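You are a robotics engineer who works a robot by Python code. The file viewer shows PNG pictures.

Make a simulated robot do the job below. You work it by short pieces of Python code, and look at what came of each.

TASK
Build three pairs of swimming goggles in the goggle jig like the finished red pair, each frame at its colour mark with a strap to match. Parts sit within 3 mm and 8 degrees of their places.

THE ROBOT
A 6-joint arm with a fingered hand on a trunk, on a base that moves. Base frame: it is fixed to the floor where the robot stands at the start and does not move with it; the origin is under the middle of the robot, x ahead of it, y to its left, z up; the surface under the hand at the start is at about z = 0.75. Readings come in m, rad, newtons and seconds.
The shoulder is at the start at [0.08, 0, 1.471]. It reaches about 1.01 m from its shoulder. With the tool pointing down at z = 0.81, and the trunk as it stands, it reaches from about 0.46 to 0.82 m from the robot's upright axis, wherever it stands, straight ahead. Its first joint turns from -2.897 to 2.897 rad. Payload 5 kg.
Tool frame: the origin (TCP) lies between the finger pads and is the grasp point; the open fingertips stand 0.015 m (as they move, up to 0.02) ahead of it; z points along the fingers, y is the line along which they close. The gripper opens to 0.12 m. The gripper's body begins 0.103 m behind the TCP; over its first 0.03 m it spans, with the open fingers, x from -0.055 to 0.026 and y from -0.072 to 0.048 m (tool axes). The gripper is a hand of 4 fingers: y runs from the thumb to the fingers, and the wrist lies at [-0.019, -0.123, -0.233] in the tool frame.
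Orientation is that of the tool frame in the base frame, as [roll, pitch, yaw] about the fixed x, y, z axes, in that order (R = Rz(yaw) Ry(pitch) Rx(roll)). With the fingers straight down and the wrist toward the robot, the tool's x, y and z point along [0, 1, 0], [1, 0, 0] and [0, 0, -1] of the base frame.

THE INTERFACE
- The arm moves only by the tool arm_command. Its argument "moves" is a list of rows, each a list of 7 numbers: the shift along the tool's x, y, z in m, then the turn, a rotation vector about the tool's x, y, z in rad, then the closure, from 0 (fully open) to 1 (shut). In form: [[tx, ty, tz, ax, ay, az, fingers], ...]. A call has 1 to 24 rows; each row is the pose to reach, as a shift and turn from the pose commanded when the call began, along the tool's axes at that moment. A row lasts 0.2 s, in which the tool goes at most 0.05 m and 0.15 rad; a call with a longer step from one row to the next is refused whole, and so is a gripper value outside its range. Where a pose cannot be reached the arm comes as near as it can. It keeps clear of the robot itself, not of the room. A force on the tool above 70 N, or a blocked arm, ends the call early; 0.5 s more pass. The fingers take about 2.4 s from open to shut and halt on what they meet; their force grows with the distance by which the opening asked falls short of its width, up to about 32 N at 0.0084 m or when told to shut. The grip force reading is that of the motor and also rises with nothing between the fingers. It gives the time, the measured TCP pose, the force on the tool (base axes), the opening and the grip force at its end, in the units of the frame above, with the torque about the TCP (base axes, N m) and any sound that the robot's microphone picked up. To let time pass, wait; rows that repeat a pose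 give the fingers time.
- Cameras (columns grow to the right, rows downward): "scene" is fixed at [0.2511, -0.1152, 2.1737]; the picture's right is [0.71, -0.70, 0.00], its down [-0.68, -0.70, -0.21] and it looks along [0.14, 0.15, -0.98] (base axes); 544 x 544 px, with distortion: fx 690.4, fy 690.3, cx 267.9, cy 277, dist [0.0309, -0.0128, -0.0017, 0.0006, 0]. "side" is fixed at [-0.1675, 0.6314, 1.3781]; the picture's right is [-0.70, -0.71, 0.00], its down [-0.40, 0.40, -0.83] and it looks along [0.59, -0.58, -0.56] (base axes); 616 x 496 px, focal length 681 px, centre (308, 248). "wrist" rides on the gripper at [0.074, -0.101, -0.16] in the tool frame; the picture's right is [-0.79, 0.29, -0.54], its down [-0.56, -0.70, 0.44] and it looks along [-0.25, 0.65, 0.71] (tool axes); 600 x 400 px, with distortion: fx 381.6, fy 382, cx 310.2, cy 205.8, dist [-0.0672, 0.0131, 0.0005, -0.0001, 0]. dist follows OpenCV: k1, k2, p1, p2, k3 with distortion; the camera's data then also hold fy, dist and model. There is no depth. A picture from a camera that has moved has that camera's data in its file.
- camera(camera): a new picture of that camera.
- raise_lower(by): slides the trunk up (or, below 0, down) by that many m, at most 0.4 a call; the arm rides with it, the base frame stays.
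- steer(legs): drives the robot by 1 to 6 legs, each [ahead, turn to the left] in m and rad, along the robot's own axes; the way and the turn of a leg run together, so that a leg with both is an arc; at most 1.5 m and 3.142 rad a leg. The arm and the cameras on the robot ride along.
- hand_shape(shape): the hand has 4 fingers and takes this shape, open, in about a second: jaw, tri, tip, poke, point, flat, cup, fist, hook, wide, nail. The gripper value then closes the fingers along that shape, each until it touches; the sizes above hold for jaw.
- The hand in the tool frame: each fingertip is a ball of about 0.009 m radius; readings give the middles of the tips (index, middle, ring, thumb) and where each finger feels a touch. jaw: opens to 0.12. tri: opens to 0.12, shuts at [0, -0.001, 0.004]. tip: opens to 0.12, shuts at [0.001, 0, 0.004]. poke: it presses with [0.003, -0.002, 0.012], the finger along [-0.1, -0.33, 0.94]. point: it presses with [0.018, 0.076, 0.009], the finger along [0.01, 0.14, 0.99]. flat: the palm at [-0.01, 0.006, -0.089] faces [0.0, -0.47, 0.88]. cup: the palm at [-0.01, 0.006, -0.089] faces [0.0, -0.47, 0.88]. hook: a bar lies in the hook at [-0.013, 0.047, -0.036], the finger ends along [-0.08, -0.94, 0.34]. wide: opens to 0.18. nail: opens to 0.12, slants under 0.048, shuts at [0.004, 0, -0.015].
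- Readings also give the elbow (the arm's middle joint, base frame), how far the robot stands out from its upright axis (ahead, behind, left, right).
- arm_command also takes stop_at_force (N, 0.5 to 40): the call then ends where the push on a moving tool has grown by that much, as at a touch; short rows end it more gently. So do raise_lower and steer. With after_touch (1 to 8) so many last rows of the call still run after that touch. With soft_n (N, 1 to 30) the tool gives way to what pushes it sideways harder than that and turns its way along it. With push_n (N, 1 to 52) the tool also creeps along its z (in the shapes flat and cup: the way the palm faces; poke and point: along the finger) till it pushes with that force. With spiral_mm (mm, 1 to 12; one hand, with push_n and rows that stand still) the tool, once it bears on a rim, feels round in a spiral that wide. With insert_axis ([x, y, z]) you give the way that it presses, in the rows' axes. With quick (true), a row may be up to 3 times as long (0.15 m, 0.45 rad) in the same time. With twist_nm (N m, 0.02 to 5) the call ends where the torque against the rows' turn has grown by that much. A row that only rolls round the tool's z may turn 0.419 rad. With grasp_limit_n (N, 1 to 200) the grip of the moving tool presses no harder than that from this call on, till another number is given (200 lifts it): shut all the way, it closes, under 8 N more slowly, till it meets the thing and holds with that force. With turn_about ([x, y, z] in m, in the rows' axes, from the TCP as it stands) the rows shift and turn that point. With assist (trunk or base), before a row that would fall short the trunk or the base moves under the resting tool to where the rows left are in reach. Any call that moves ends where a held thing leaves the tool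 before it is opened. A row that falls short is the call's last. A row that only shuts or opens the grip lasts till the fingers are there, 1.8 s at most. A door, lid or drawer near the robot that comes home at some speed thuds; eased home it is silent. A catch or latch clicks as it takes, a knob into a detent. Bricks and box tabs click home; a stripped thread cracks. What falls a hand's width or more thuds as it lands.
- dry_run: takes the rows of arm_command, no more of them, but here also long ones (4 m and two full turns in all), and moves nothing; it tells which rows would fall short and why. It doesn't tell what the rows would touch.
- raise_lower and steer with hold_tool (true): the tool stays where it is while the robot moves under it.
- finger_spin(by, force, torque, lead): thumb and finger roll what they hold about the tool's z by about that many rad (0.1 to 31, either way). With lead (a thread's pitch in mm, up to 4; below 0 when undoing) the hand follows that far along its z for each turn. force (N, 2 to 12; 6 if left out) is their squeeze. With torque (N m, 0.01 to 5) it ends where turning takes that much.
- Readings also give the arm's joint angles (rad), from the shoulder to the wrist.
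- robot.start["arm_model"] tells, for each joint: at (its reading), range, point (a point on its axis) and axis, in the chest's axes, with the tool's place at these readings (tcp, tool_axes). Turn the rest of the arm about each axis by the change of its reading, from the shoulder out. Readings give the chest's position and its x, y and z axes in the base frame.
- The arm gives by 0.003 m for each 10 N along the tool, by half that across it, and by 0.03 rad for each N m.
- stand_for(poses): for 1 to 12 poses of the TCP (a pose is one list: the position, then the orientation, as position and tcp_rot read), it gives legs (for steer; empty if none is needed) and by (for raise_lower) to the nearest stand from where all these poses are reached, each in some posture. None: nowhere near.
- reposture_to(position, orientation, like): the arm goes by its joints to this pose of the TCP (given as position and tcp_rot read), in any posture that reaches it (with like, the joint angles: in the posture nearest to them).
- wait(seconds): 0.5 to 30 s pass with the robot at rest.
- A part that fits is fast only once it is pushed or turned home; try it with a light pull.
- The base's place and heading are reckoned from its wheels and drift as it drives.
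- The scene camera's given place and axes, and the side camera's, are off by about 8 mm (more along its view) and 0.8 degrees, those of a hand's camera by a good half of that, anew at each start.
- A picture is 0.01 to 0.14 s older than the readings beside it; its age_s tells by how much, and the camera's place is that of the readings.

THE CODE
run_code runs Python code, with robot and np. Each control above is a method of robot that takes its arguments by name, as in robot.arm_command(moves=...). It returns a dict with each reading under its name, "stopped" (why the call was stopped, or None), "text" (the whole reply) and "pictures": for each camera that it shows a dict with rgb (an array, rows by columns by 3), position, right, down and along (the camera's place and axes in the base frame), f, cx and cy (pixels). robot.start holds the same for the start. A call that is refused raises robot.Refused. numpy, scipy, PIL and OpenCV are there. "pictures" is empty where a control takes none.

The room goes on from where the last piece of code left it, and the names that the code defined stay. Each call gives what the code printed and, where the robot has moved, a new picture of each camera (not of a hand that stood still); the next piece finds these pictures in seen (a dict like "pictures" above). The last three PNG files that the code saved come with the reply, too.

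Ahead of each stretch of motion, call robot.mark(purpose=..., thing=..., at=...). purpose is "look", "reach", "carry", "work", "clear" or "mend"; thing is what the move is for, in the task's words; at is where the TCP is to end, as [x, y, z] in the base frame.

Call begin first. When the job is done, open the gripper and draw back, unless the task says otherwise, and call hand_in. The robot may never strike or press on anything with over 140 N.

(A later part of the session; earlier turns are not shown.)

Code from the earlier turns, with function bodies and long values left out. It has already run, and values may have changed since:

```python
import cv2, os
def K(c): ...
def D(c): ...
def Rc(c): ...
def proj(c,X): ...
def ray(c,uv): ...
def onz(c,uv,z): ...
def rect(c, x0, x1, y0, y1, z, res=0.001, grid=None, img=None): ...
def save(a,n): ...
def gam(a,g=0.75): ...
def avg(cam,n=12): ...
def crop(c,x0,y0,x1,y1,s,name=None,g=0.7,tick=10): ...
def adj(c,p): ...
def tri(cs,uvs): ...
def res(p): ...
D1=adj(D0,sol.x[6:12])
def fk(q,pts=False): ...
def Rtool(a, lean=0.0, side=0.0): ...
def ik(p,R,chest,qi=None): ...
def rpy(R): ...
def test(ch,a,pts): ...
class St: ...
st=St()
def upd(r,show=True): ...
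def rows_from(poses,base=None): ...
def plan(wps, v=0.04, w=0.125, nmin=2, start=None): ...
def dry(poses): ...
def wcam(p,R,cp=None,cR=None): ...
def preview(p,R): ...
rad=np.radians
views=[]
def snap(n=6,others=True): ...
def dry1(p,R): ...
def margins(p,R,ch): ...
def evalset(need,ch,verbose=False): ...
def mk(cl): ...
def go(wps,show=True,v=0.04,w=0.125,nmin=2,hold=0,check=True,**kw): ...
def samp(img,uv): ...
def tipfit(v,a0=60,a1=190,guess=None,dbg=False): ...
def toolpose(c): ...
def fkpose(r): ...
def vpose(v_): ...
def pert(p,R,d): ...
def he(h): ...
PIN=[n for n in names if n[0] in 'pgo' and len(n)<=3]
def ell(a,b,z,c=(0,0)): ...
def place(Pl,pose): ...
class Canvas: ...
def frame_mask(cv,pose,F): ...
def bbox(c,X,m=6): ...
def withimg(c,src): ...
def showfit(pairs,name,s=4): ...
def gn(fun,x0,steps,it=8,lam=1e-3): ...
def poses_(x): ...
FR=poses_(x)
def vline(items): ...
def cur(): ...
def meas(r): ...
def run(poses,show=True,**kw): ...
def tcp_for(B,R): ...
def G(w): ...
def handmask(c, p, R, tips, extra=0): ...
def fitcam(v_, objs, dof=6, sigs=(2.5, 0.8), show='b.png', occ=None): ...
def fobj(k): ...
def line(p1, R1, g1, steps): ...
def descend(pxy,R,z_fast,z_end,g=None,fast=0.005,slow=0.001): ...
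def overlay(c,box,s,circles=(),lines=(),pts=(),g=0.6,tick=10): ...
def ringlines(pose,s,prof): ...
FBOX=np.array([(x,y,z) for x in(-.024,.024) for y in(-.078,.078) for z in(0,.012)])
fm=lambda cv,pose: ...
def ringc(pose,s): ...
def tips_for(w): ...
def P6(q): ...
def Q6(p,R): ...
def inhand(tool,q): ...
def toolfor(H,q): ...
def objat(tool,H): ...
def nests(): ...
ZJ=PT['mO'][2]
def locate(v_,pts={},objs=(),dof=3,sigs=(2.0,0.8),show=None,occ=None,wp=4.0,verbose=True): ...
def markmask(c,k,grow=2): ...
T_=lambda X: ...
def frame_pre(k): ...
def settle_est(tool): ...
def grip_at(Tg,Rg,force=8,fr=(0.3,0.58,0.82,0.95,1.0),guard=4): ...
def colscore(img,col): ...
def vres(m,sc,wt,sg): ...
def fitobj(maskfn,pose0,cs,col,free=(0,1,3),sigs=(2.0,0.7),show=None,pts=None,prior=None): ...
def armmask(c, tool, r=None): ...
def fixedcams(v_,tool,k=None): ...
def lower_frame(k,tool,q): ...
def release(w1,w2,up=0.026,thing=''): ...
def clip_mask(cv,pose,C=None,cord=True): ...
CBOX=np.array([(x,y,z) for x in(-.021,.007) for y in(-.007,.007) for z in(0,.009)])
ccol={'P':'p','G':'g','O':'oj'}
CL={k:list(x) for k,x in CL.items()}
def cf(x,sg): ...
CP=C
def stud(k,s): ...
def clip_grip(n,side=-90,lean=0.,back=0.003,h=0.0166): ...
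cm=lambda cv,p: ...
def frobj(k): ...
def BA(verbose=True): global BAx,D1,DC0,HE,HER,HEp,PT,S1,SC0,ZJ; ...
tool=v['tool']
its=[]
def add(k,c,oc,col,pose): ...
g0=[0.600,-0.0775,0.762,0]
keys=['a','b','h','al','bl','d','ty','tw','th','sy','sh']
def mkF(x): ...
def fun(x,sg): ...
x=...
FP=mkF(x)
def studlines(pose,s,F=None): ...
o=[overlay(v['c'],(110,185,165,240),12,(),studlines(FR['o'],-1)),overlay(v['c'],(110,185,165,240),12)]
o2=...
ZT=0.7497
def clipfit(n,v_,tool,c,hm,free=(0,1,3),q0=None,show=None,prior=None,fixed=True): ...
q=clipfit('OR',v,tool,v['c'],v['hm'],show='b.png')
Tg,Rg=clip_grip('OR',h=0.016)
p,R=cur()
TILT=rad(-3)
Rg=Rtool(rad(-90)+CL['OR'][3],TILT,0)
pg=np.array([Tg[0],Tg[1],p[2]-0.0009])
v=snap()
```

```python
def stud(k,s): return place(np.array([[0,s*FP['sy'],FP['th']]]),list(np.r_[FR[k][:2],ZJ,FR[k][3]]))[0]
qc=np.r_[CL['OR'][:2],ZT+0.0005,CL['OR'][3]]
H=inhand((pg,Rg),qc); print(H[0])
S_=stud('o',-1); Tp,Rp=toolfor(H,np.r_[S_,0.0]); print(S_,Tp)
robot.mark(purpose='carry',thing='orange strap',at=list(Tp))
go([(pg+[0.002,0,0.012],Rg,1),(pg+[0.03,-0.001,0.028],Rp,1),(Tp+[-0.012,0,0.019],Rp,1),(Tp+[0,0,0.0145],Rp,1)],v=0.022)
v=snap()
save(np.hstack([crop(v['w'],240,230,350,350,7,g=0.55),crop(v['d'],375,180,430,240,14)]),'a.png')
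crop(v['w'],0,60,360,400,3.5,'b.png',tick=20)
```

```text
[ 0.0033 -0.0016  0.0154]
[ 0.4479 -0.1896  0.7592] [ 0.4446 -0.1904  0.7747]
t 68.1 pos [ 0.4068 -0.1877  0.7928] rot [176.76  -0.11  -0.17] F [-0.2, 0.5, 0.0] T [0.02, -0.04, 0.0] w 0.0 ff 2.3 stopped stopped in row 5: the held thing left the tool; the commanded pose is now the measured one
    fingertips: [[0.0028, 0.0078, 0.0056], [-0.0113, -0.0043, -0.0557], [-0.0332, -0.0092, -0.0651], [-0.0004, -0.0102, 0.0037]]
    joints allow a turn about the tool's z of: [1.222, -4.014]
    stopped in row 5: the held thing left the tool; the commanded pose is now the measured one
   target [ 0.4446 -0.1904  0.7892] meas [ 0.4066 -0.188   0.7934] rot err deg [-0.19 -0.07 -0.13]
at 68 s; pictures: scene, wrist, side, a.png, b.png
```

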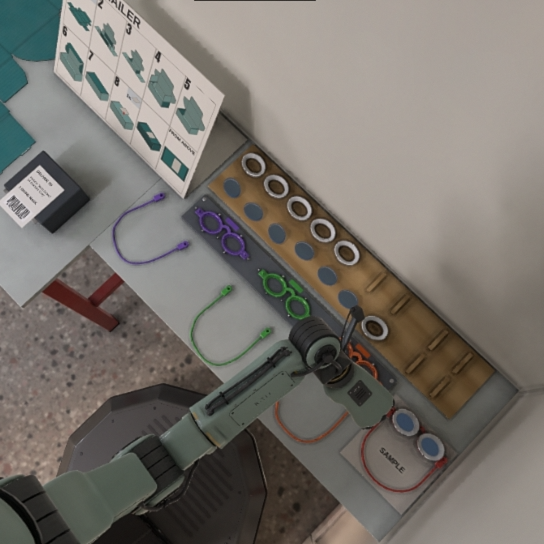

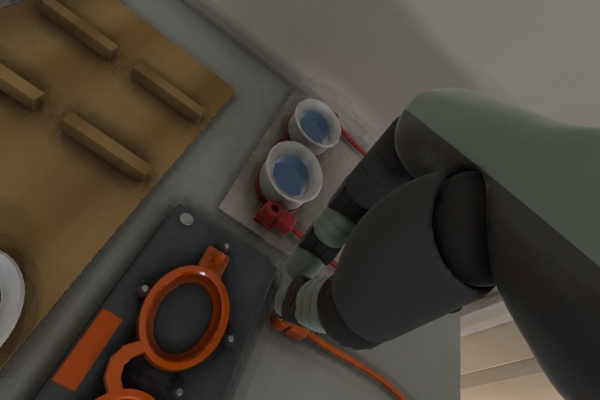

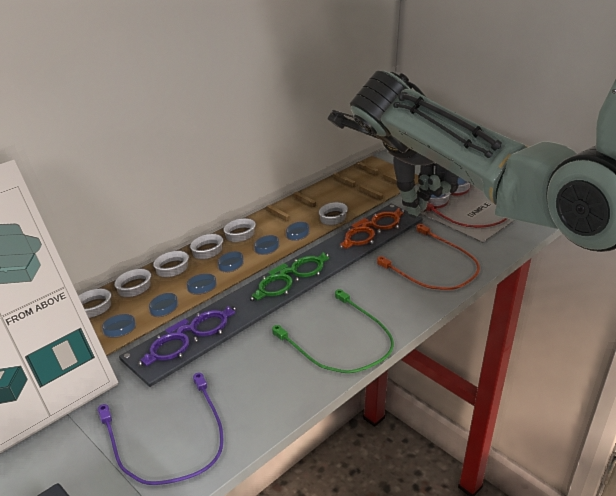

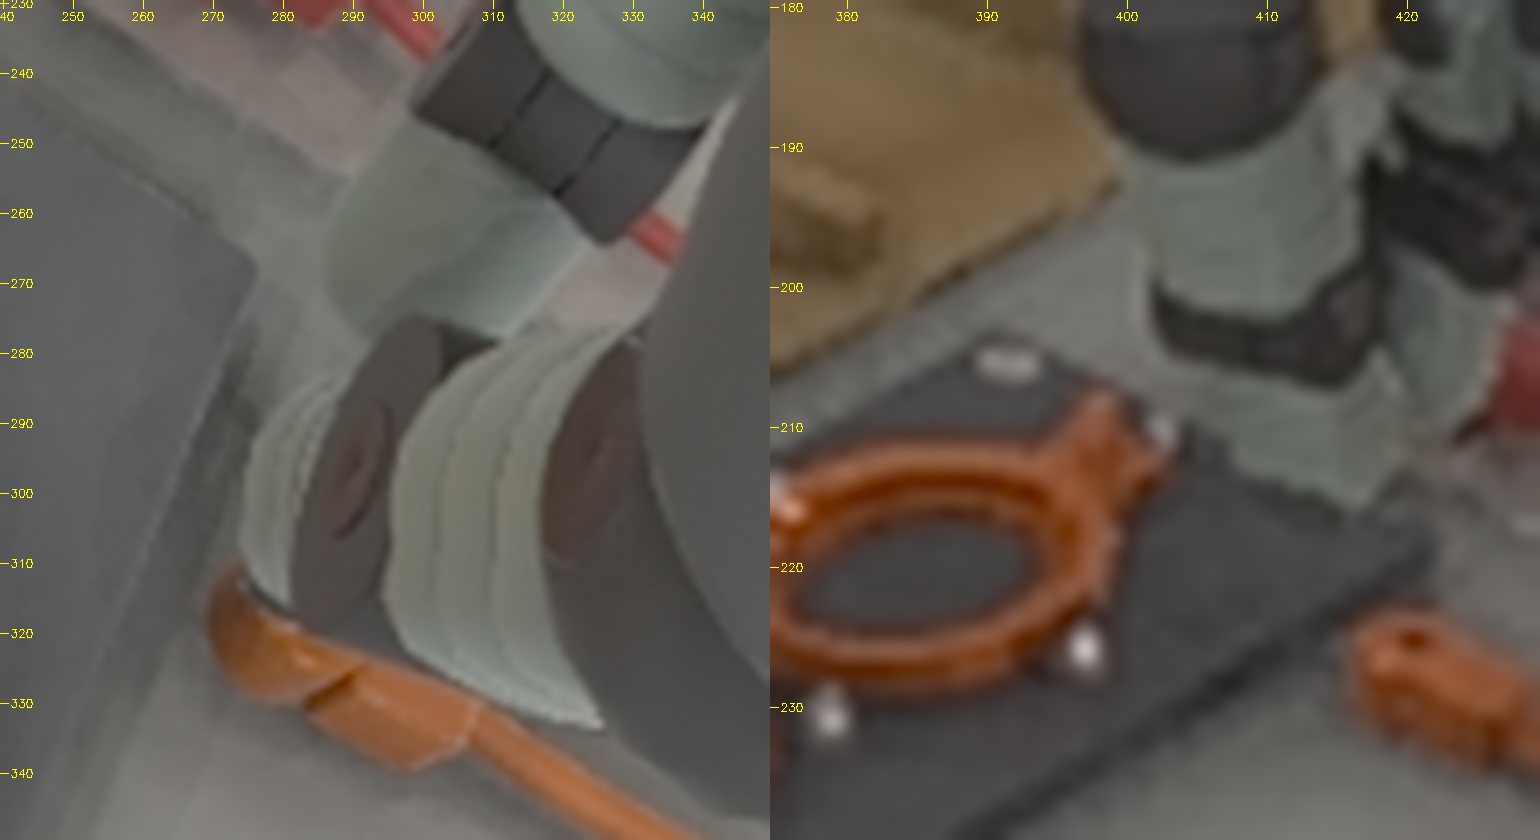

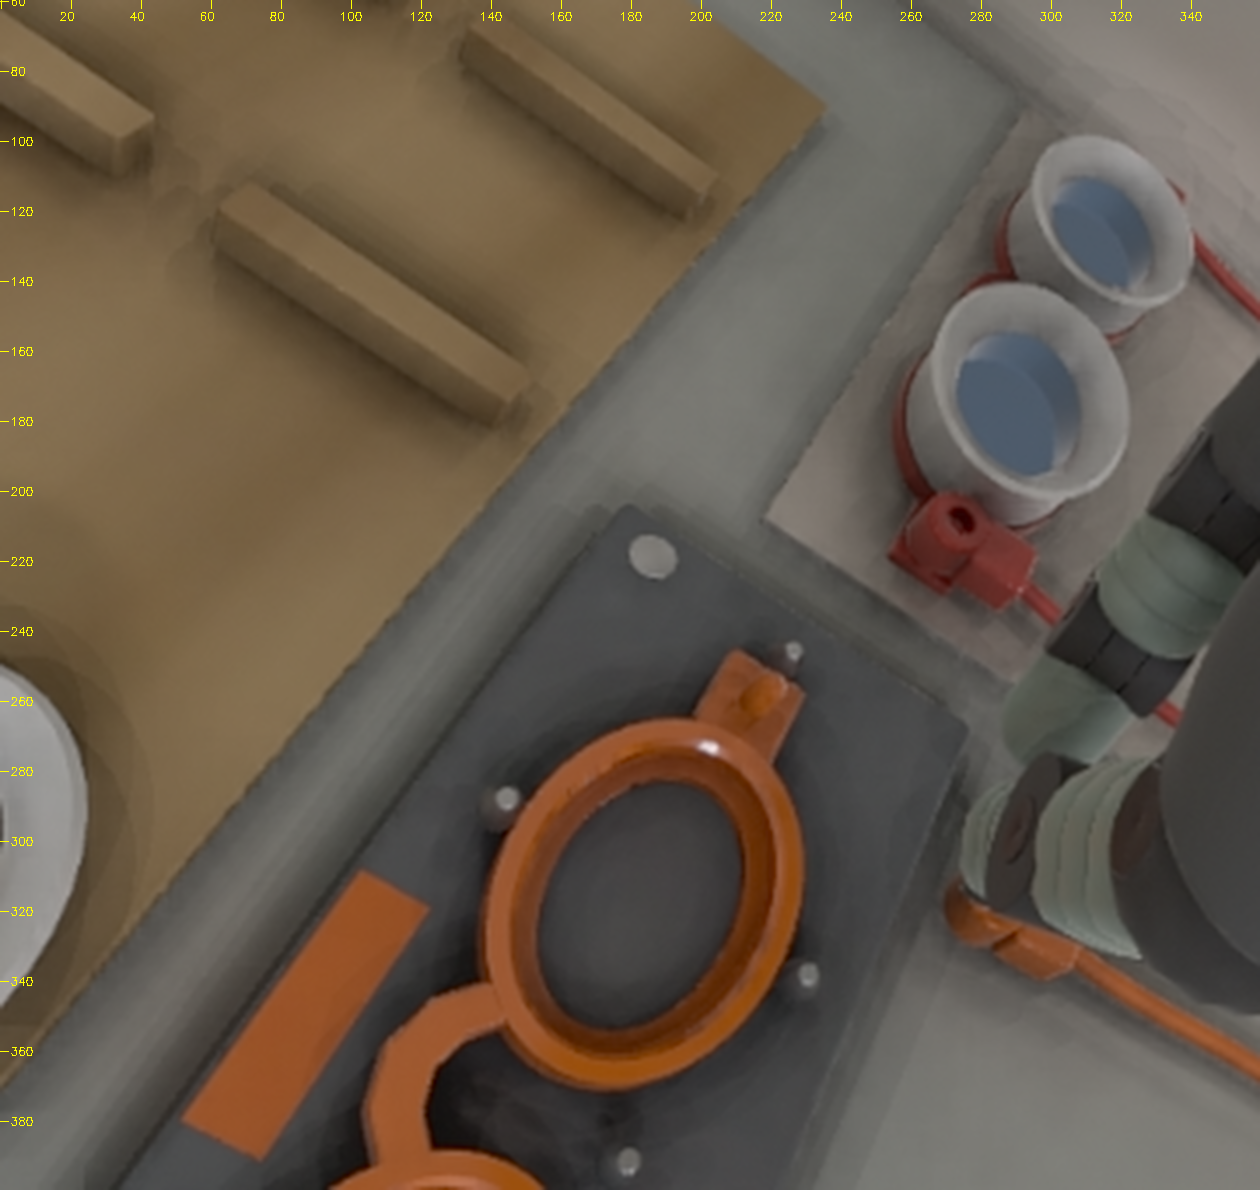

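```python
pts={'oR':(226.7,245.5),'oTR':(144.5,287.7),'oBR':(230.9,338.1),'oN':(179.3,391.4),'scrR':(186.3,218.5),'mO2':(103.4,308),'mO3':(122.8,319),'mO4':(74.3,391.3),'mO1':(51.3,380),'card1':(217.8,207.8)}
tool,c,hm=locate(v,pts,dof=3); v['obs']=pts
print(onz(D1,(420.4,225.2),ZT+0.0095))
CL['OR']=[*onz(D1,(420.4,225.2),ZT+0.0095)[0][:2],ZT,0.]
q=fitobj(cm,CL['OR'],[(c,hm),(withimg(D1,v['d']),None)],'oj',pts=CBOX,show='b.png'); print(q,np.degrees(q[3])); CL['OR']=list(q[:4])
st.est=(tool[0].copy(),st.est[1]); st.g=1.0
Tg,Rg=clip_grip('OR',back=0.008)
robot.mark(purpose='mend',thing='orange strap',at=list(Tg))
go([(np.r_[Tg[:2],0.806],Rg,0.9)],nmin=2)
est=cur(); r=upd(robot.hand_shape(shape='nail')); st.g=0.0; st.est=est
r=run([(est[0],est[1],G(0.024))]*2); st.est=est
v=snap()
save(np.hstack([crop(v['w'],240,200,370,370,5,g=0.55),crop(v['d'],385,160,455,240,10)[:850] if False else np.pad(crop(v['d'],385,160,455,240,10),((0,50),(0,0),(0,0)))]),'a.png')
```

```text
locate d [ 0.0008 -0.0004 -0.0005] tool [ 0.4073 -0.1885  0.7931] pt res [[-0.3, -0.2], [-0.1, 0.2], [-0.4, 0.1], [-0.1, 0.3], [-0.2, -0.1], [-0.3, 0.2], [-0.9, -0.3], [0.6, -0.1], [0.6, 0.1], [1.0, -0.3]]
[[ 0.3953 -0.1855  0.7592]]
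[ 0.3953 -0.1843  0.7497 -0.0096  0.      0.    ] -0.5513081345015837
t 69.2 pos [ 0.388  -0.1843  0.8053] rot [179.97  -0.17  -0.34] F [0.4, 0.6, -0.3] T [-0.02, 0.02, 0.03] w 0.0114 ff 0.0 stopped None
    fingertips: [[0.0024, 0.0148, 0.0047], [-0.0113, -0.0043, -0.0557], [-0.0332, -0.0092, -0.0651], [0.0005, -0.016, 0.0027]]
    joints allow a turn about the tool's z of: [0.873, -3.316]
   target [ 0.387 -0.185  0.806] meas [ 0.3873 -0.1843  0.8059] rot err deg [ 0.01 -0.13  0.2 ]
t 70.1 pos [ 0.3869 -0.1843  0.8065] rot [179.97  -0.06  -0.34] F [0.4, -0.5, 0.1] T [0.02, 0.03, -0.01] w 0.1095 ff 0.0 stopped None
    fingertips: [[0.0009, 0.0682, 0.0031], [-0.011, -0.0036, -0.0547], [-0.0332, -0.0092, -0.0651], [-0.0003, -0.0693, 0.0021]]
t 72.6 pos [ 0.3869 -0.1843  0.8064] rot [179.97  -0.06  -0.34] F [-0.3, -0.3, 0.0] T [-0.02, 0.0, -0.01] w 0.0234 ff 0.1 stopped None
    mean force: [0.0, 0.12, 0.1]
    fingertips: [[0.004, 0.0212, -0.0154], [-0.0115, -0.0036, -0.0561], [-0.0323, -0.0092, -0.0649], [0.0027, -0.0217, -0.0159]]
    joints allow a turn about the tool's z of: [0.873, -3.316]
   target [ 0.3871 -0.1847  0.806 ] meas [ 0.3876 -0.1841  0.8065] rot err deg [ 0.02 -0.05  0.08]
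at 73 s; pictures: scene, wrist, side, b.png, a.png
```

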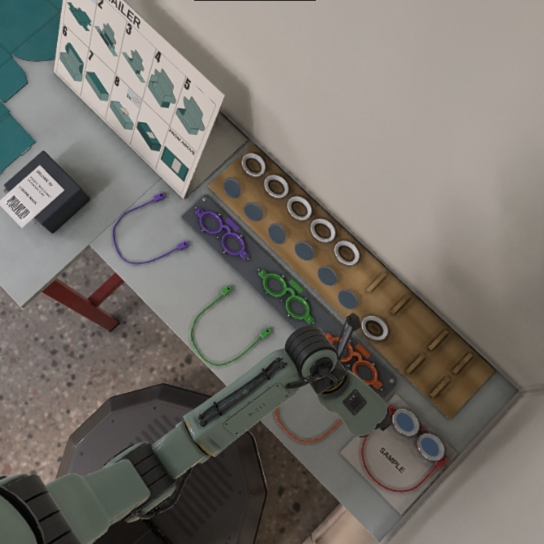

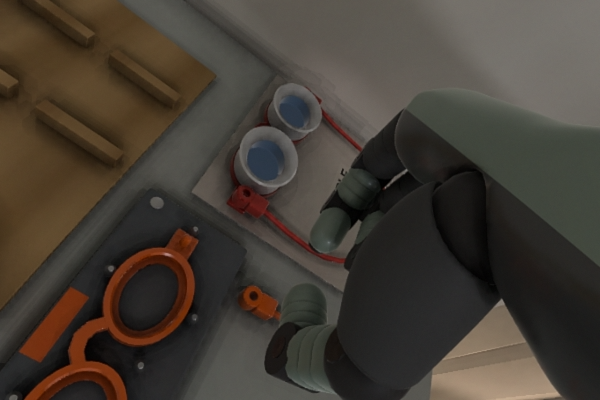

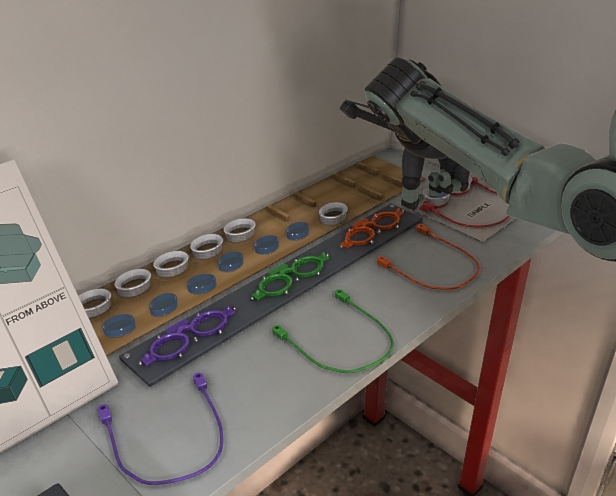

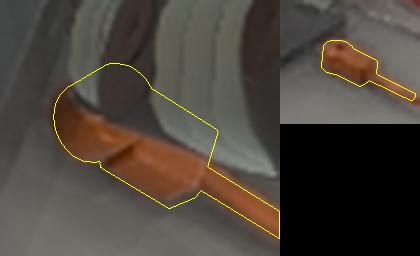

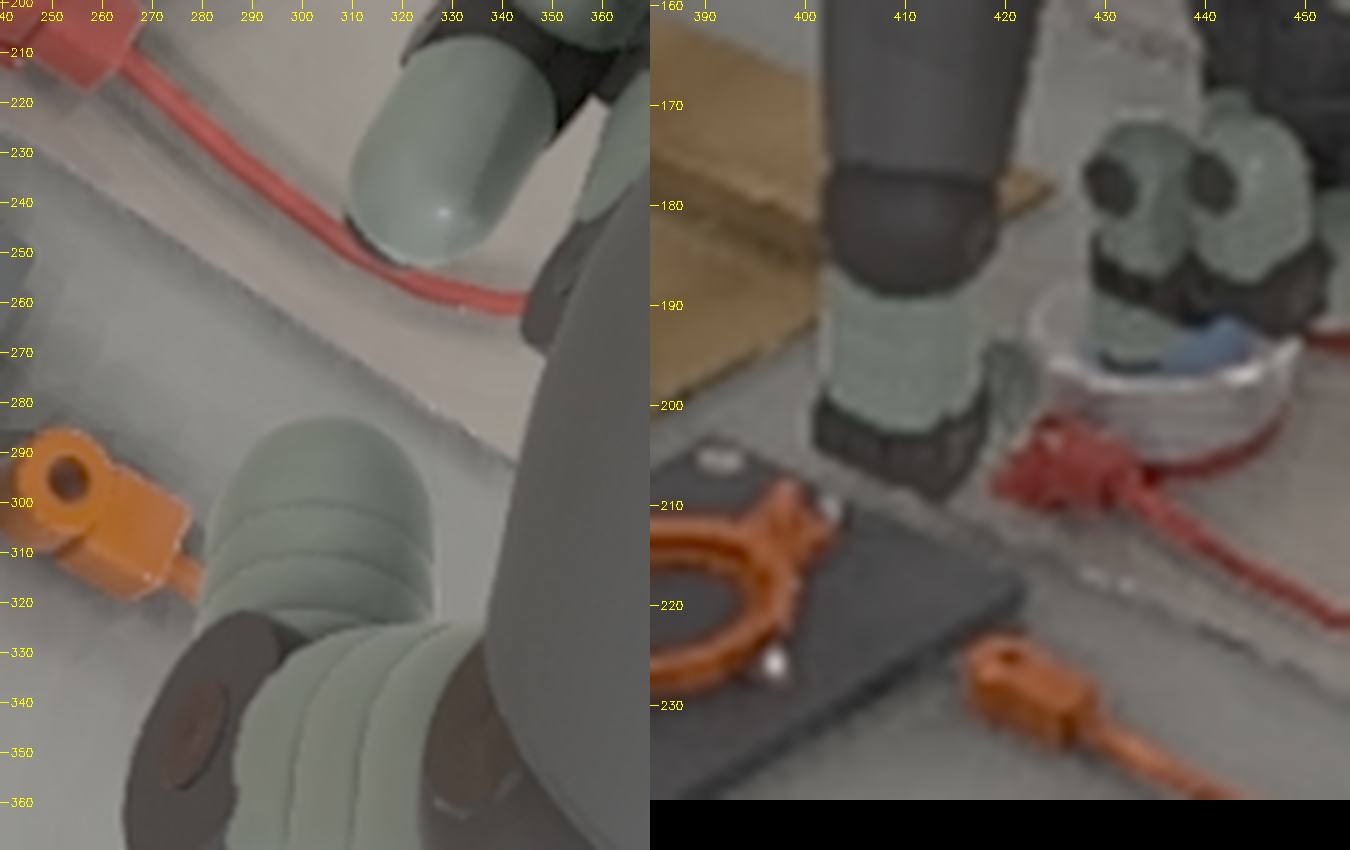

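```python
from scipy.ndimage import center_of_mass
def blob(c,uv,rad_=5,dark=False):
    img=c['rgbf'].mean(-1); u=np.array(uv,float)
    for it in range(3):
        x0,y0=int(round(u[0])),int(round(u[1]))
        if x0<rad_+1 or y0<rad_+1 or x0>=img.shape[1]-rad_-1 or y0>=img.shape[0]-rad_-1: return None
        w=img[y0-rad_:y0+rad_+1,x0-rad_:x0+rad_+1].copy()
        if dark: w=-w
        else:
            rgb=c['rgbf'][y0-rad_:y0+rad_+1,x0-rad_:x0+rad_+1]; w=rgb.min(-1)
        yy,xx=np.mgrid[-rad_:rad_+1,-rad_:rad_+1]; ins=np.hypot(xx,yy)<=rad_+.3
        lo,hi=np.percentile(w[ins],25),np.percentile(w[ins],95); ww=np.clip((w-(lo+.45*(hi-lo)))/(0.25*(hi-lo)+1e-6),0,1)*ins
        if hi-lo<12: return None
        u=np.array([x0+(ww*xx).sum()/ww.sum(),y0+(ww*yy).sum()/ww.sum()])
    return u
def handmask(c,p,R,tips,extra=0):
    m=np.zeros((400,600),np.uint8); cT=wcam(np.zeros(3),np.eye(3),HEp,HER)
    ui=proj(cT,tips[0]); ut=proj(cT,tips[3]); I=lambda u:tuple(int(round(a)) for a in u)
    if tips[0][2]<-0.006:
        cv2.fillPoly(m,[np.array([(600,120),(460,84),(405,94),(340,165),(330,200),(360,215),(342,260),(333,320),(325,385),(385,400),(420,400),(500,298),(555,400),(600,400)])],1)
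        cv2.line(m,I(ui),I(ui+[18,-35]),1,38+extra); cv2.line(m,I(ut),I(ut+[-6,32]),1,46+extra); cv2.line(m,I(ut+[-14,48]),(335,360),1,66+extra)
    else:
        cv2.fillPoly(m,[np.array([(600,120),(460,84),(405,94),(345,165),(330,200),(362,200),(340,250),(325,300),(305,330),(315,385),(365,395),(400,385),(500,298),(555,400),(600,400)])],1)
        cv2.line(m,I(ui+[1,-1]),(365,180),1,38+extra); cv2.line(m,I(ut),(335,348),1,48+extra); cv2.line(m,I(ut*.6+np.array([335,348])*.4+[0,8]),(335,348),1,72+extra)
    return m
def autopts(v_,names_=None):
    p,R=vpose(v_); c=withimg(wcam(p,R,HEp,HER),v_['w']); hm=cv2.dilate(handmask(None,None,None,v_['tips']),np.ones((7,7),np.uint8)); out={}
    for n in (PIN+['scrL','scrR'] if names_ is None else names_):
        u=proj(c,PT[n]); d=np.linalg.norm(PT[n]-c['position'])
        if not(6<u[0]<594 and 6<u[1]<394) or hm[int(u[1]),int(u[0])] or d>0.4: continue
        b=blob(c,u,int(round((0.0065 if n[:3]=='scr' else 0.0035)*382/d)))
        if b is not None and np.linalg.norm(b-u)<5: out[n]=tuple(b.round(2).tolist())
    if len(out)>2:
        e=np.array([np.array(out[n])-proj(c,PT[n]) for n in out]); m=np.median(e,0); out={n:out[n] for n,ee in zip(list(out),e) if np.linalg.norm(ee-m)<1.8}
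    return out
pts=autopts(v); print(pts); tool,c,hm=locate(v,pts,dof=3)
hole=blob(c,(253,295),6,dark=True); print(hole,onz(c,hole,ZT+0.0095))
q=fitobj(cm,CL['OR'],[(c,hm)],'oj',pts=CBOX,show='b.png'); print(q,np.degrees(q[3])); CL['OR']=list(q[:4])
NT=np.array([0.0035,-0.0003,-0.0155])
def nail_grip(n,side=-90,lean=0.,back=0.008,h=0.0100):
    x,y,z,t=CL[n]; Rg=Rtool(rad(side)+t,0,lean); return np.array([x-back*np.cos(t),y-back*np.sin(t),ZT+h])-Rg@NT,Rg
Tg,Rg=nail_grip('OR'); print(Tg)
st.est=(tool[0].copy(),st.est[1])
go([(Tg+[0,0,0.018],Rg,None)],v=0.025)
r=run(descend(Tg,Rg,Tg[2]+0.006,Tg[2]-0.004,fast=0.004),stop_at_force=2.0)
v=snap()
save(np.hstack([crop(v['w'],240,200,370,370,5,g=0.55),np.pad(crop(v['d'],385,180,455,260,10),((0,50),(0,0),(0,0)))]),'a.png')
```

```text
{'oTR': (110.52, 268.19), 'oN': (140.41, 365.24), 'oBR': (194.21, 317.09), 'oR': (195.3, 228.7), 'scrR': (156.53, 202.23)}
locate d [ 0.0004 -0.0002  0.0001] tool [ 0.3881 -0.1845  0.8064] pt res [[0.2, 0.0], [-0.1, 0.2], [-0.1, -0.2], [-0.1, -0.2], [0.1, 0.0]]
[253.3597 295.4314] [[ 0.3957 -0.1849  0.7592]]
[ 0.3958 -0.185   0.7497 -0.0079  0.      0.    ] -0.4541441751770639
[ 0.3843 -0.1852  0.7442]
t 73.9 pos [ 0.382  -0.1856  0.7634] rot [179.97  -0.06  -0.34] F [0.3, -0.5, -0.4] T [0.01, 0.0, -0.01] w 0.0232 ff 0.1 stopped None
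    fingertips: [[0.004, 0.0212, -0.0154], [-0.0115, -0.0036, -0.0561], [-0.0323, -0.0092, -0.0649], [0.0027, -0.0217, -0.0159]]
    joints allow a turn about the tool's z of: [1.745, -4.189]
   target [ 0.3843 -0.1852  0.7622] meas [ 0.3819 -0.1854  0.7628] rot err deg [ 0.01 -0.08  0.09]
t 76.7 pos [ 0.3844 -0.1848  0.7437] rot [179.97  -0.06  -0.34] F [0.3, 0.2, 0.4] T [0.04, -0.04, -0.01] w 0.0246 ff 0.0 stopped stopped in row 12: the force on the tool changed by as much as was asked; the commanded pose now lies on the row's line, as far along as the tool got
    fingertips: [[0.004, 0.0212, -0.0154], [-0.0115, -0.0036, -0.0561], [-0.0323, -0.0092, -0.0649], [0.0027, -0.0217, -0.0159]]
    touch: [[0.009, 0.0161, -0.0062], -, -, -]
    joints allow a turn about the tool's z of: [1.745, -4.014]
    stopped in row 12: the force on the tool changed by as much as was asked; the commanded pose now lies on the row's line, as far along as the tool got
   target [ 0.3843 -0.1852  0.7402] meas [ 0.3846 -0.1856  0.7441] rot err deg [-0.01 -0.1   0.03]
at 77 s; pictures: scene, wrist, side, b.png, a.png
```

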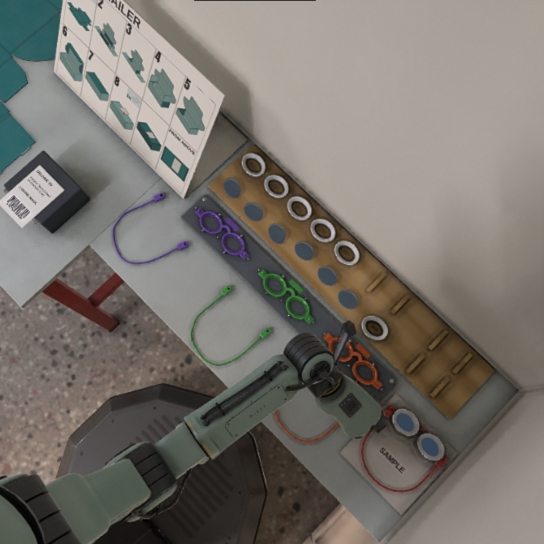

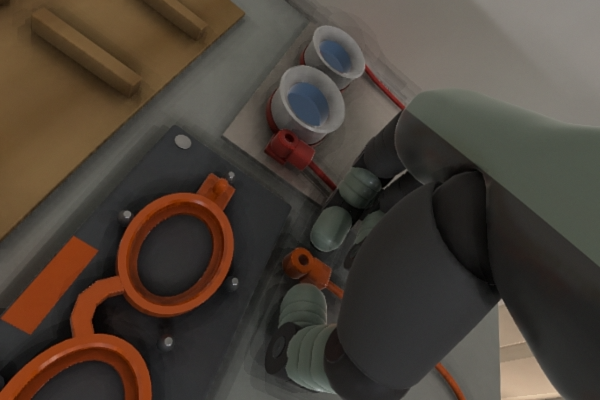

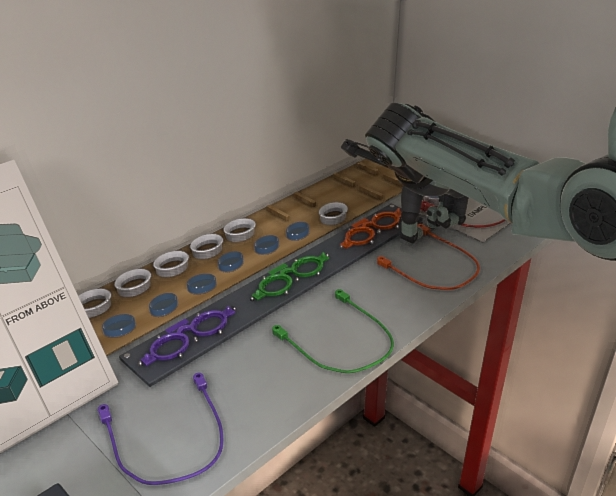

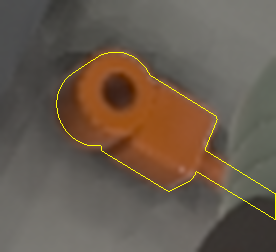

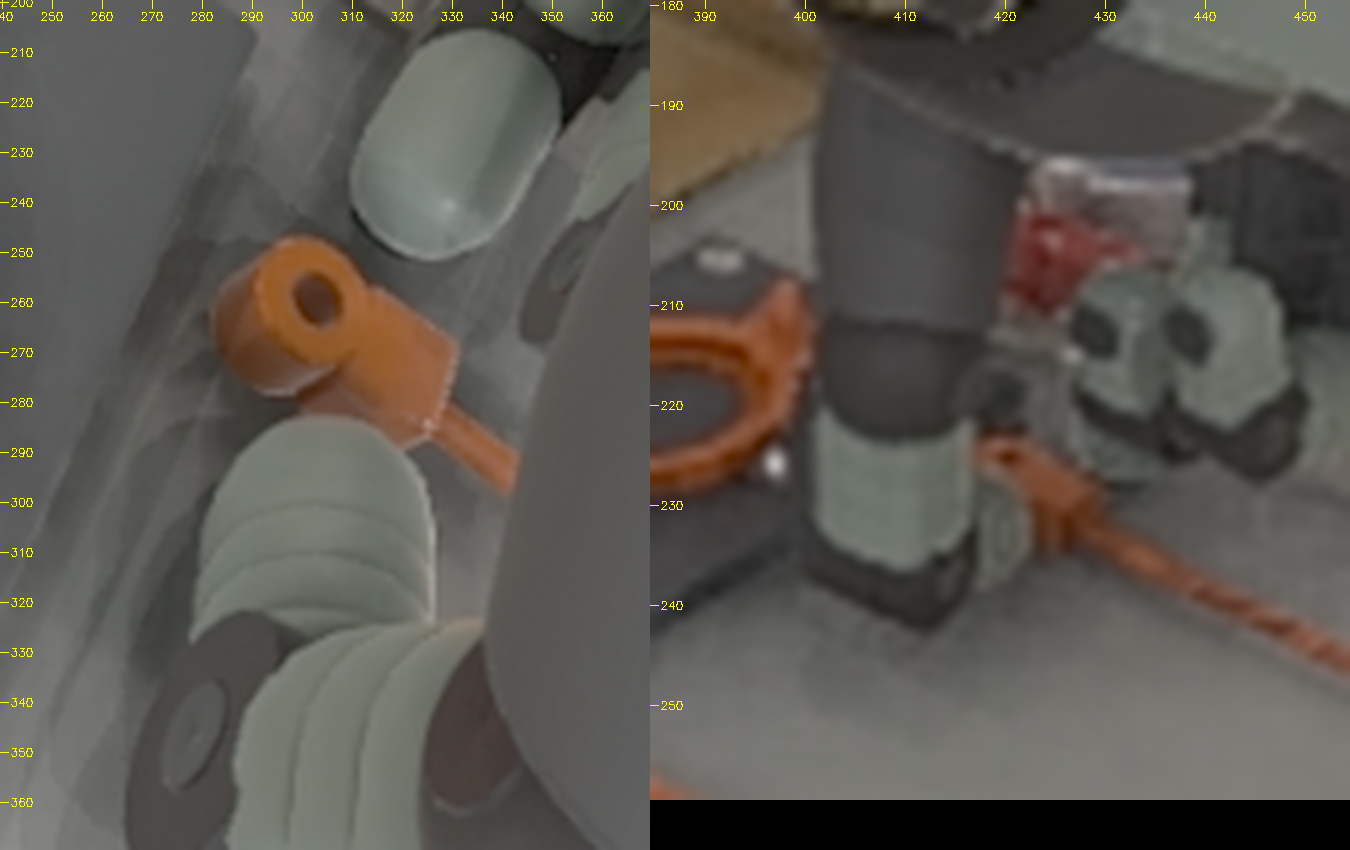

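```python
p,R=cur()
r=run([(p,R,1.0)]*2,grasp_limit_n=8,push_n=3)
p,R=cur()
robot.mark(purpose='carry',thing='orange strap',at=[0.436,-0.19,0.757])
r=run([(p+[0,0,dz],R,1.0) for dz in(0.004,0.011,0.018,0.023)])
v=snap()
save(np.hstack([crop(v['w'],240,200,370,370,5,g=0.55),np.pad(crop(v['d'],385,180,455,260,10),((0,50),(0,0),(0,0)))]),'a.png')
```

```text
t 79.2 pos [ 0.3842 -0.1852  0.7432] rot [179.85  -0.17  -0.34] F [-1.4, 0.3, 2.3] T [-0.04, -0.05, -0.03] w 0.008 ff 7.7 stopped None
    mean force: [-0.83, 0.1, 3.2]
    fingertips: [[0.0064, 0.0109, -0.015], [-0.011, -0.0026, -0.069], [-0.0336, -0.0062, -0.0772], [0.0032, -0.0151, -0.0173]]
    touch: [[0.0048, 0.0071, -0.0114], -, -, [0.0034, -0.008, -0.0158]]
    joints allow a turn about the tool's z of: [1.745, -4.014]
   target [ 0.3846 -0.1856  0.7441] meas [ 0.3844 -0.186   0.7436] rot err deg [-0.06 -0.1   0.  ]
t 80.4 pos [ 0.384  -0.1855  0.7647] rot [179.97  -0.06  -0.34] F [-0.2, 0.6, 0.1] T [0.0, -0.03, 0.02] w 0.0071 ff 8.4 stopped None
    fingertips: [[0.0064, 0.0109, -0.015], [-0.011, -0.0026, -0.069], [-0.0328, -0.005, -0.0767], [0.0032, -0.0151, -0.0173]]
    touch: [[0.0029, 0.0047, -0.0139], -, -, [0.0033, -0.0078, -0.0158]]
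    joints allow a turn about the tool's z of: [1.745, -4.189]
   target [ 0.3844 -0.186   0.7666] meas [ 0.3836 -0.1851  0.7651] rot err deg [ 0.1   0.15 -0.  ]
at 80 s; pictures: scene, wrist, side, a.png
```

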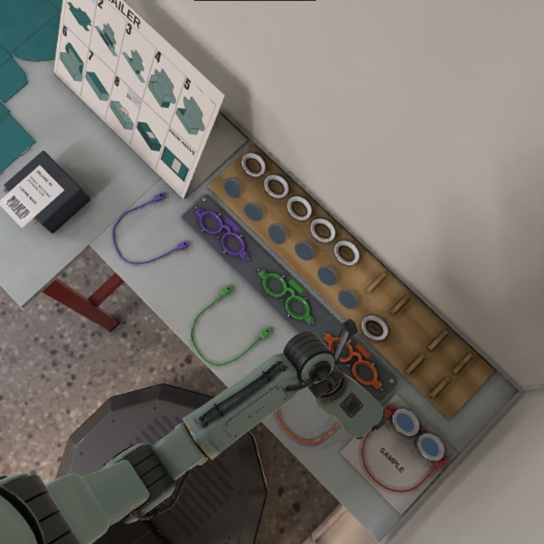

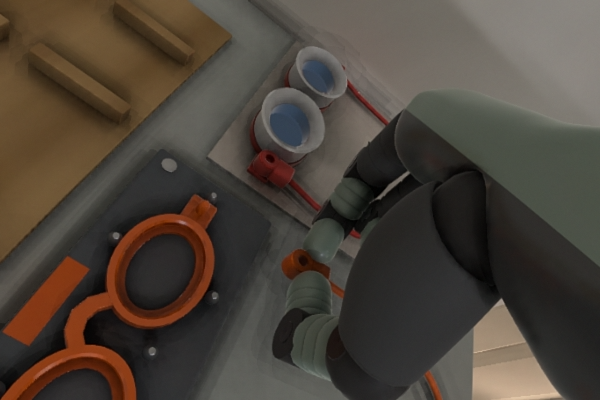

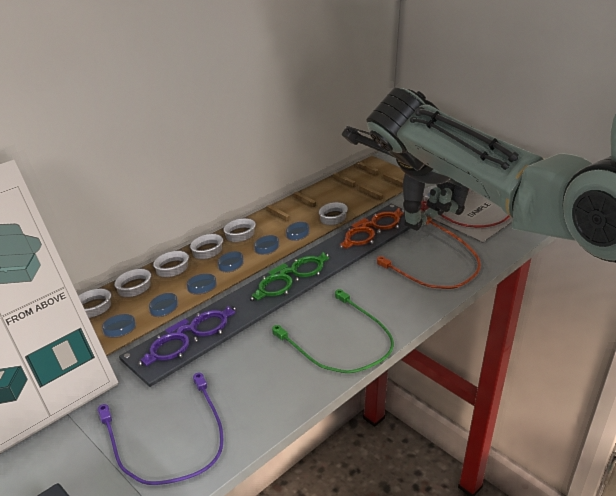

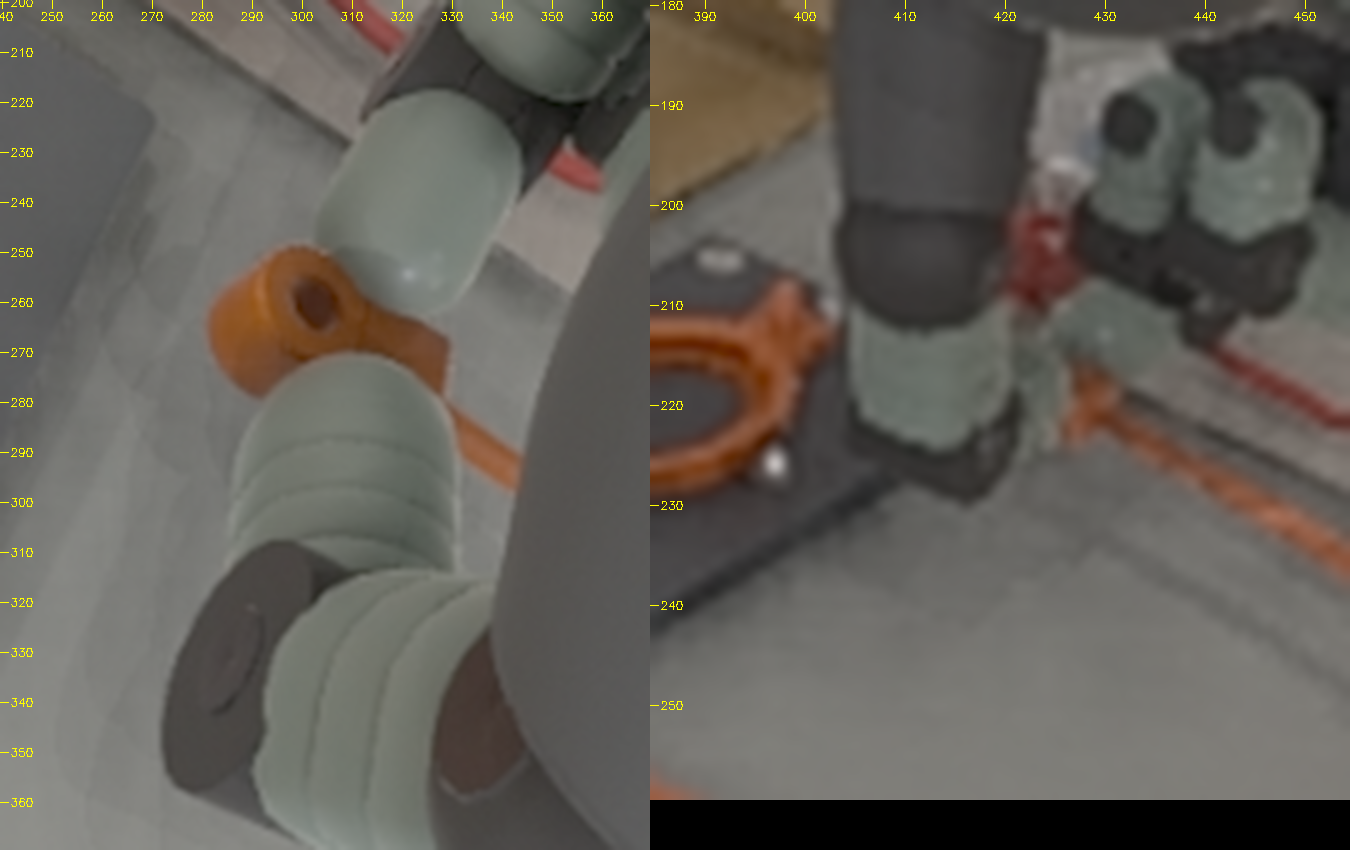

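```python
def hole_in_hand(v_,guess,ztop=-0.0157):
    cT=withimg(wcam(np.zeros(3),np.eye(3),HEp,HER),v_['w']); u=blob(cT,guess,7,dark=True); X=onz(cT,u,ztop)[0]; return u,X
u,Xh=hole_in_hand(v,(302.3,259.5)); print(u,Xh)
pts=autopts(v); tool,c,hm=locate(v,pts,dof=3)
q0_=np.r_[tool[0]+tool[1]@(Xh+[0,0,0.0095]),0.,0,0]
q=fitobj(cm,q0_,[(c,hm)],'oj',free=(0,1,3,4,5),pts=CBOX,show='b.png',prior=[.001,.001,.001,.05,.05,.05]); print(q0_,q,np.degrees(q[3:]))
H=inhand(tool,np.r_[q0_[:3],q[3],0,0]); st.est=(tool[0].copy(),st.est[1])
Tp,Rp=toolfor(H,np.r_[S_,0.0]); print(S_,Tp)
p,R=cur()
go([(0.5*(p+Tp)*[1,1,0]+[0,0,Tp[2]+0.016],Rp,1),(Tp+[0,0,0.0135],Rp,1)],v=0.02)
v=snap()
save(np.hstack([crop(v['w'],250,210,360,340,7,g=0.55),np.pad(crop(v['d'],365,170,435,240,10),((0,210),(0,0),(0,0)))]),'a.png')
```

```text
[303.021  260.3269] [ 0.0111 -0.0019 -0.0157]
locate d [ 0.0006 -0.0007  0.0001] tool [ 0.3843 -0.1858  0.7657] pt res [[0.3, 0.3], [-0.0, 0.1], [-0.2, -0.2], [-0.1, -0.1], [-0.0, -0.2]]
[ 0.3954 -0.1841  0.7719  0.      0.      0.    ] [ 0.3959 -0.1836  0.7719  0.0258  0.0019  0.0117] [1.4785 0.1081 0.6707]
[ 0.4479 -0.1896  0.7592] [ 0.4367 -0.1911  0.753 ]
t 81.9 pos [ 0.4365 -0.1898  0.7668] rot [-179.74    0.23   -2.06] F [-0.7, 0.3, -0.7] T [0.04, 0.02, -0.03] w 0.007 ff 8.2 stopped None
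    fingertips: [[0.0064, 0.0109, -0.015], [-0.011, -0.0026, -0.069], [-0.0333, -0.0049, -0.0781], [0.0043, -0.0166, -0.0168]]
    touch: [[0.0038, 0.0035, -0.0136], -, -, [0.0042, -0.0091, -0.0157]]
    joints allow a turn about the tool's z of: [1.396, -3.665]
   target [ 0.4367 -0.1911  0.7665] meas [ 0.4358 -0.1898  0.7669] rot err deg [ 0.24  0.24 -0.15]
at 82 s; pictures: scene, wrist, side, b.png, a.png
```

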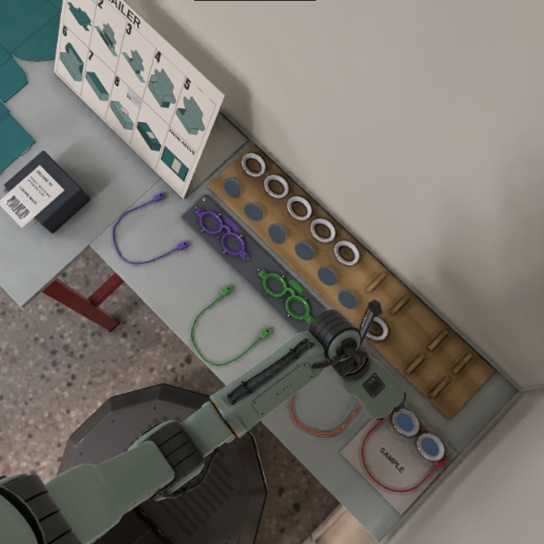

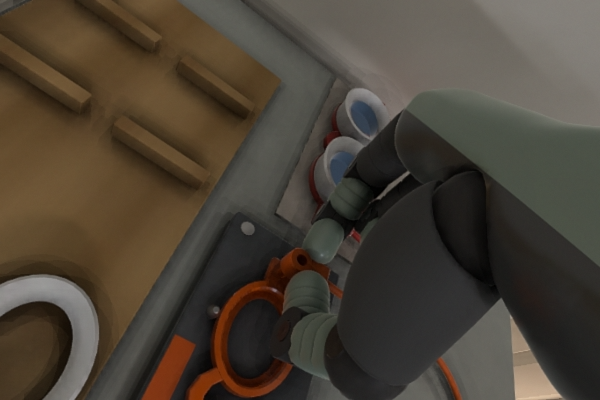

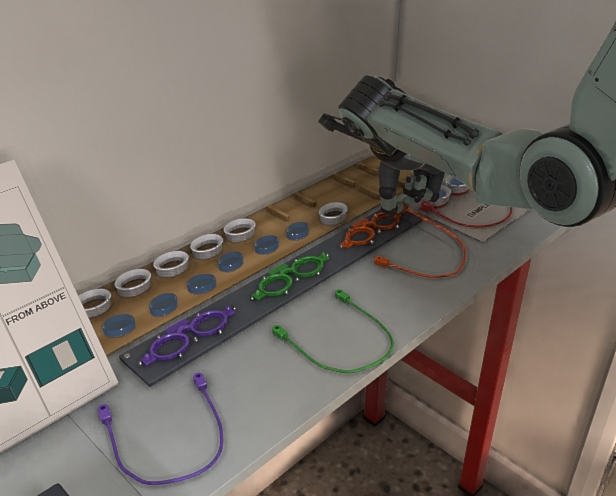

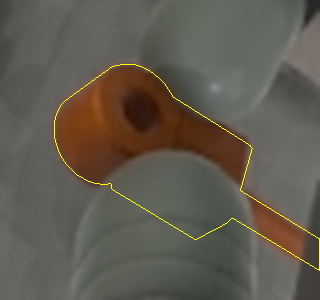

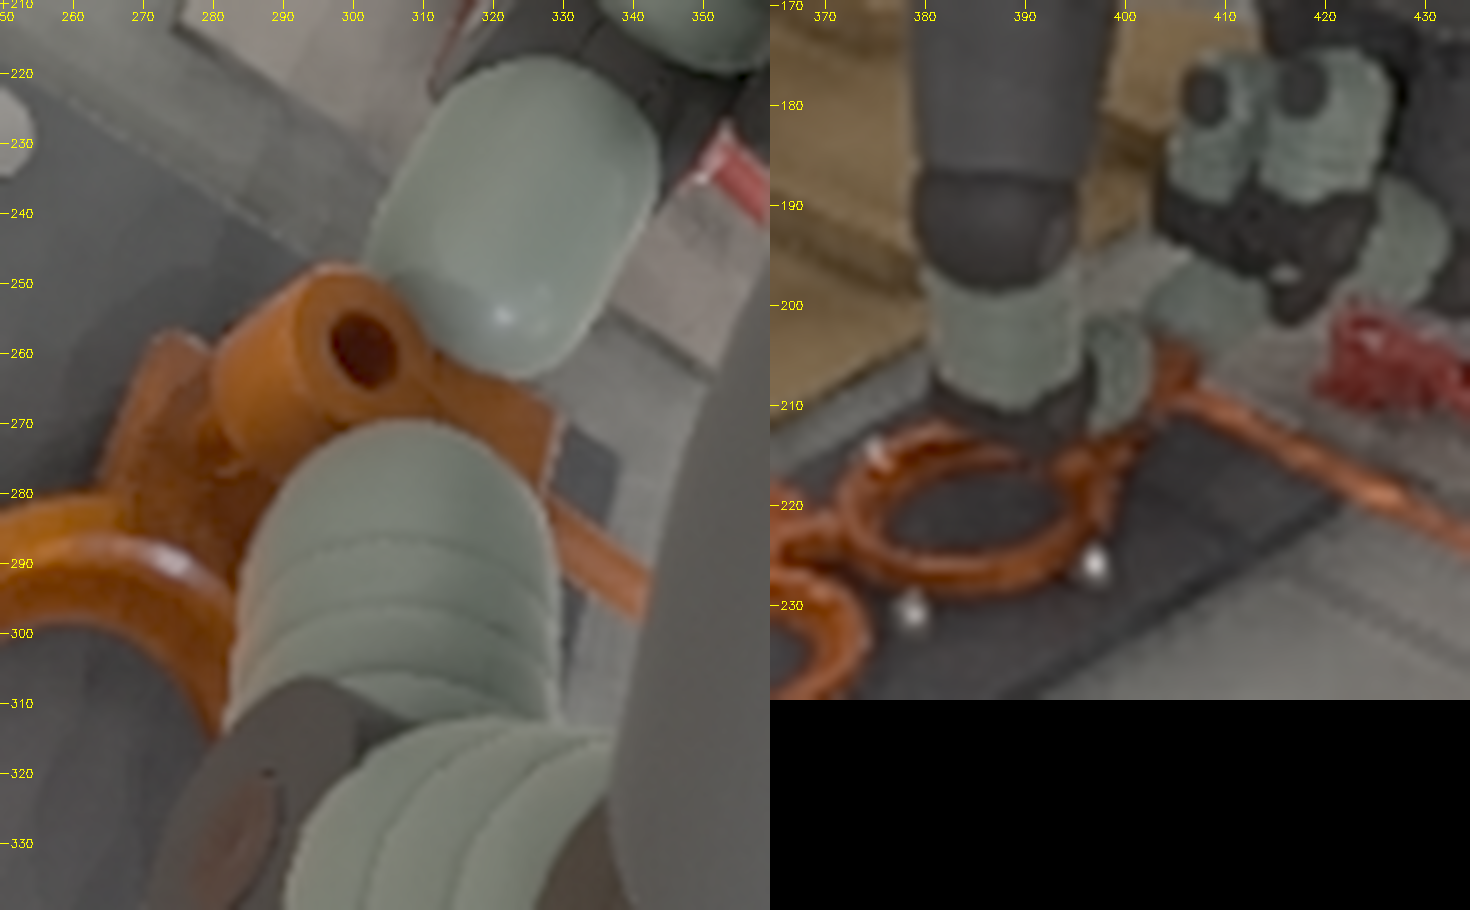

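```python
vt=views[-3]; pts=autopts(vt); toolt,ct,_=locate(vt,pts,dof=3); ut=blob(ct,(303,259),7,dark=True); print('touch view',toolt[0],ut,onz(ct,ut,ZT+0.0095),'ztop in tool',toolt[0][2]-(ZT+0.0095))
def marks(v_,k):
    # corners of the colour mark, by a rectangle fit
    return None
pts=autopts(v); print(pts)
p,R=vpose(v); c=withimg(wcam(p,R,HEp,HER),v['w'])
occ=np.zeros((400,600),np.uint8); cv2.circle(occ,(300,265),26,1,-1); occ=np.maximum(occ,markmask(c,'o',4))
tool,c,hm=locate(v,pts,[frobj('o')],dof=3,occ=occ,wp=3)
u,Xh=hole_in_hand(v,(301.7,259.3)); Xw=tool[0]+tool[1]@Xh; print(u,Xh,Xw,'offset',(Xw-S_))
save(overlay(c,(190,200,350,340),7,(),studlines(FR['o'],-1)+[ell(.006,.006,Xw[2],Xw[:2]),ell(.006,.006,Xw[2]-.0095,Xw[:2]),place(ell(.0273,.0212,.006,(0,-.033)),FR['o'])],pts=[PT['oTR'],PT['scrR']],g=0.55),'a.png')
```

```text
locate d [ 0.0001  0.0004 -0.0002] tool [ 0.3848 -0.1856  0.7441] pt res [[0.2, 0.3], [-0.1, 0.1], [-0.1, -0.1], [-0.1, -0.2], [0.0, -0.1]]
touch view [ 0.3848 -0.1856  0.7441] [302.9878 259.497 ] [[ 0.3958 -0.1847  0.7592]] ztop in tool -0.015085246587582146
{'oTR': (215.32, 309.84), 'scrR': (247.3, 227.87)}
locate d [ 0.0008 -0.0001 -0.0006] tool [ 0.4366 -0.1902  0.7663] pt res [[0.1, -0.3], [0.2, 0.2]]
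[301.6466 259.6324] [ 0.0119 -0.002  -0.0157] [ 0.4485 -0.1887  0.7819] offset [0.0006 0.0008 0.0227]
at 82 s; pictures: a.png
```

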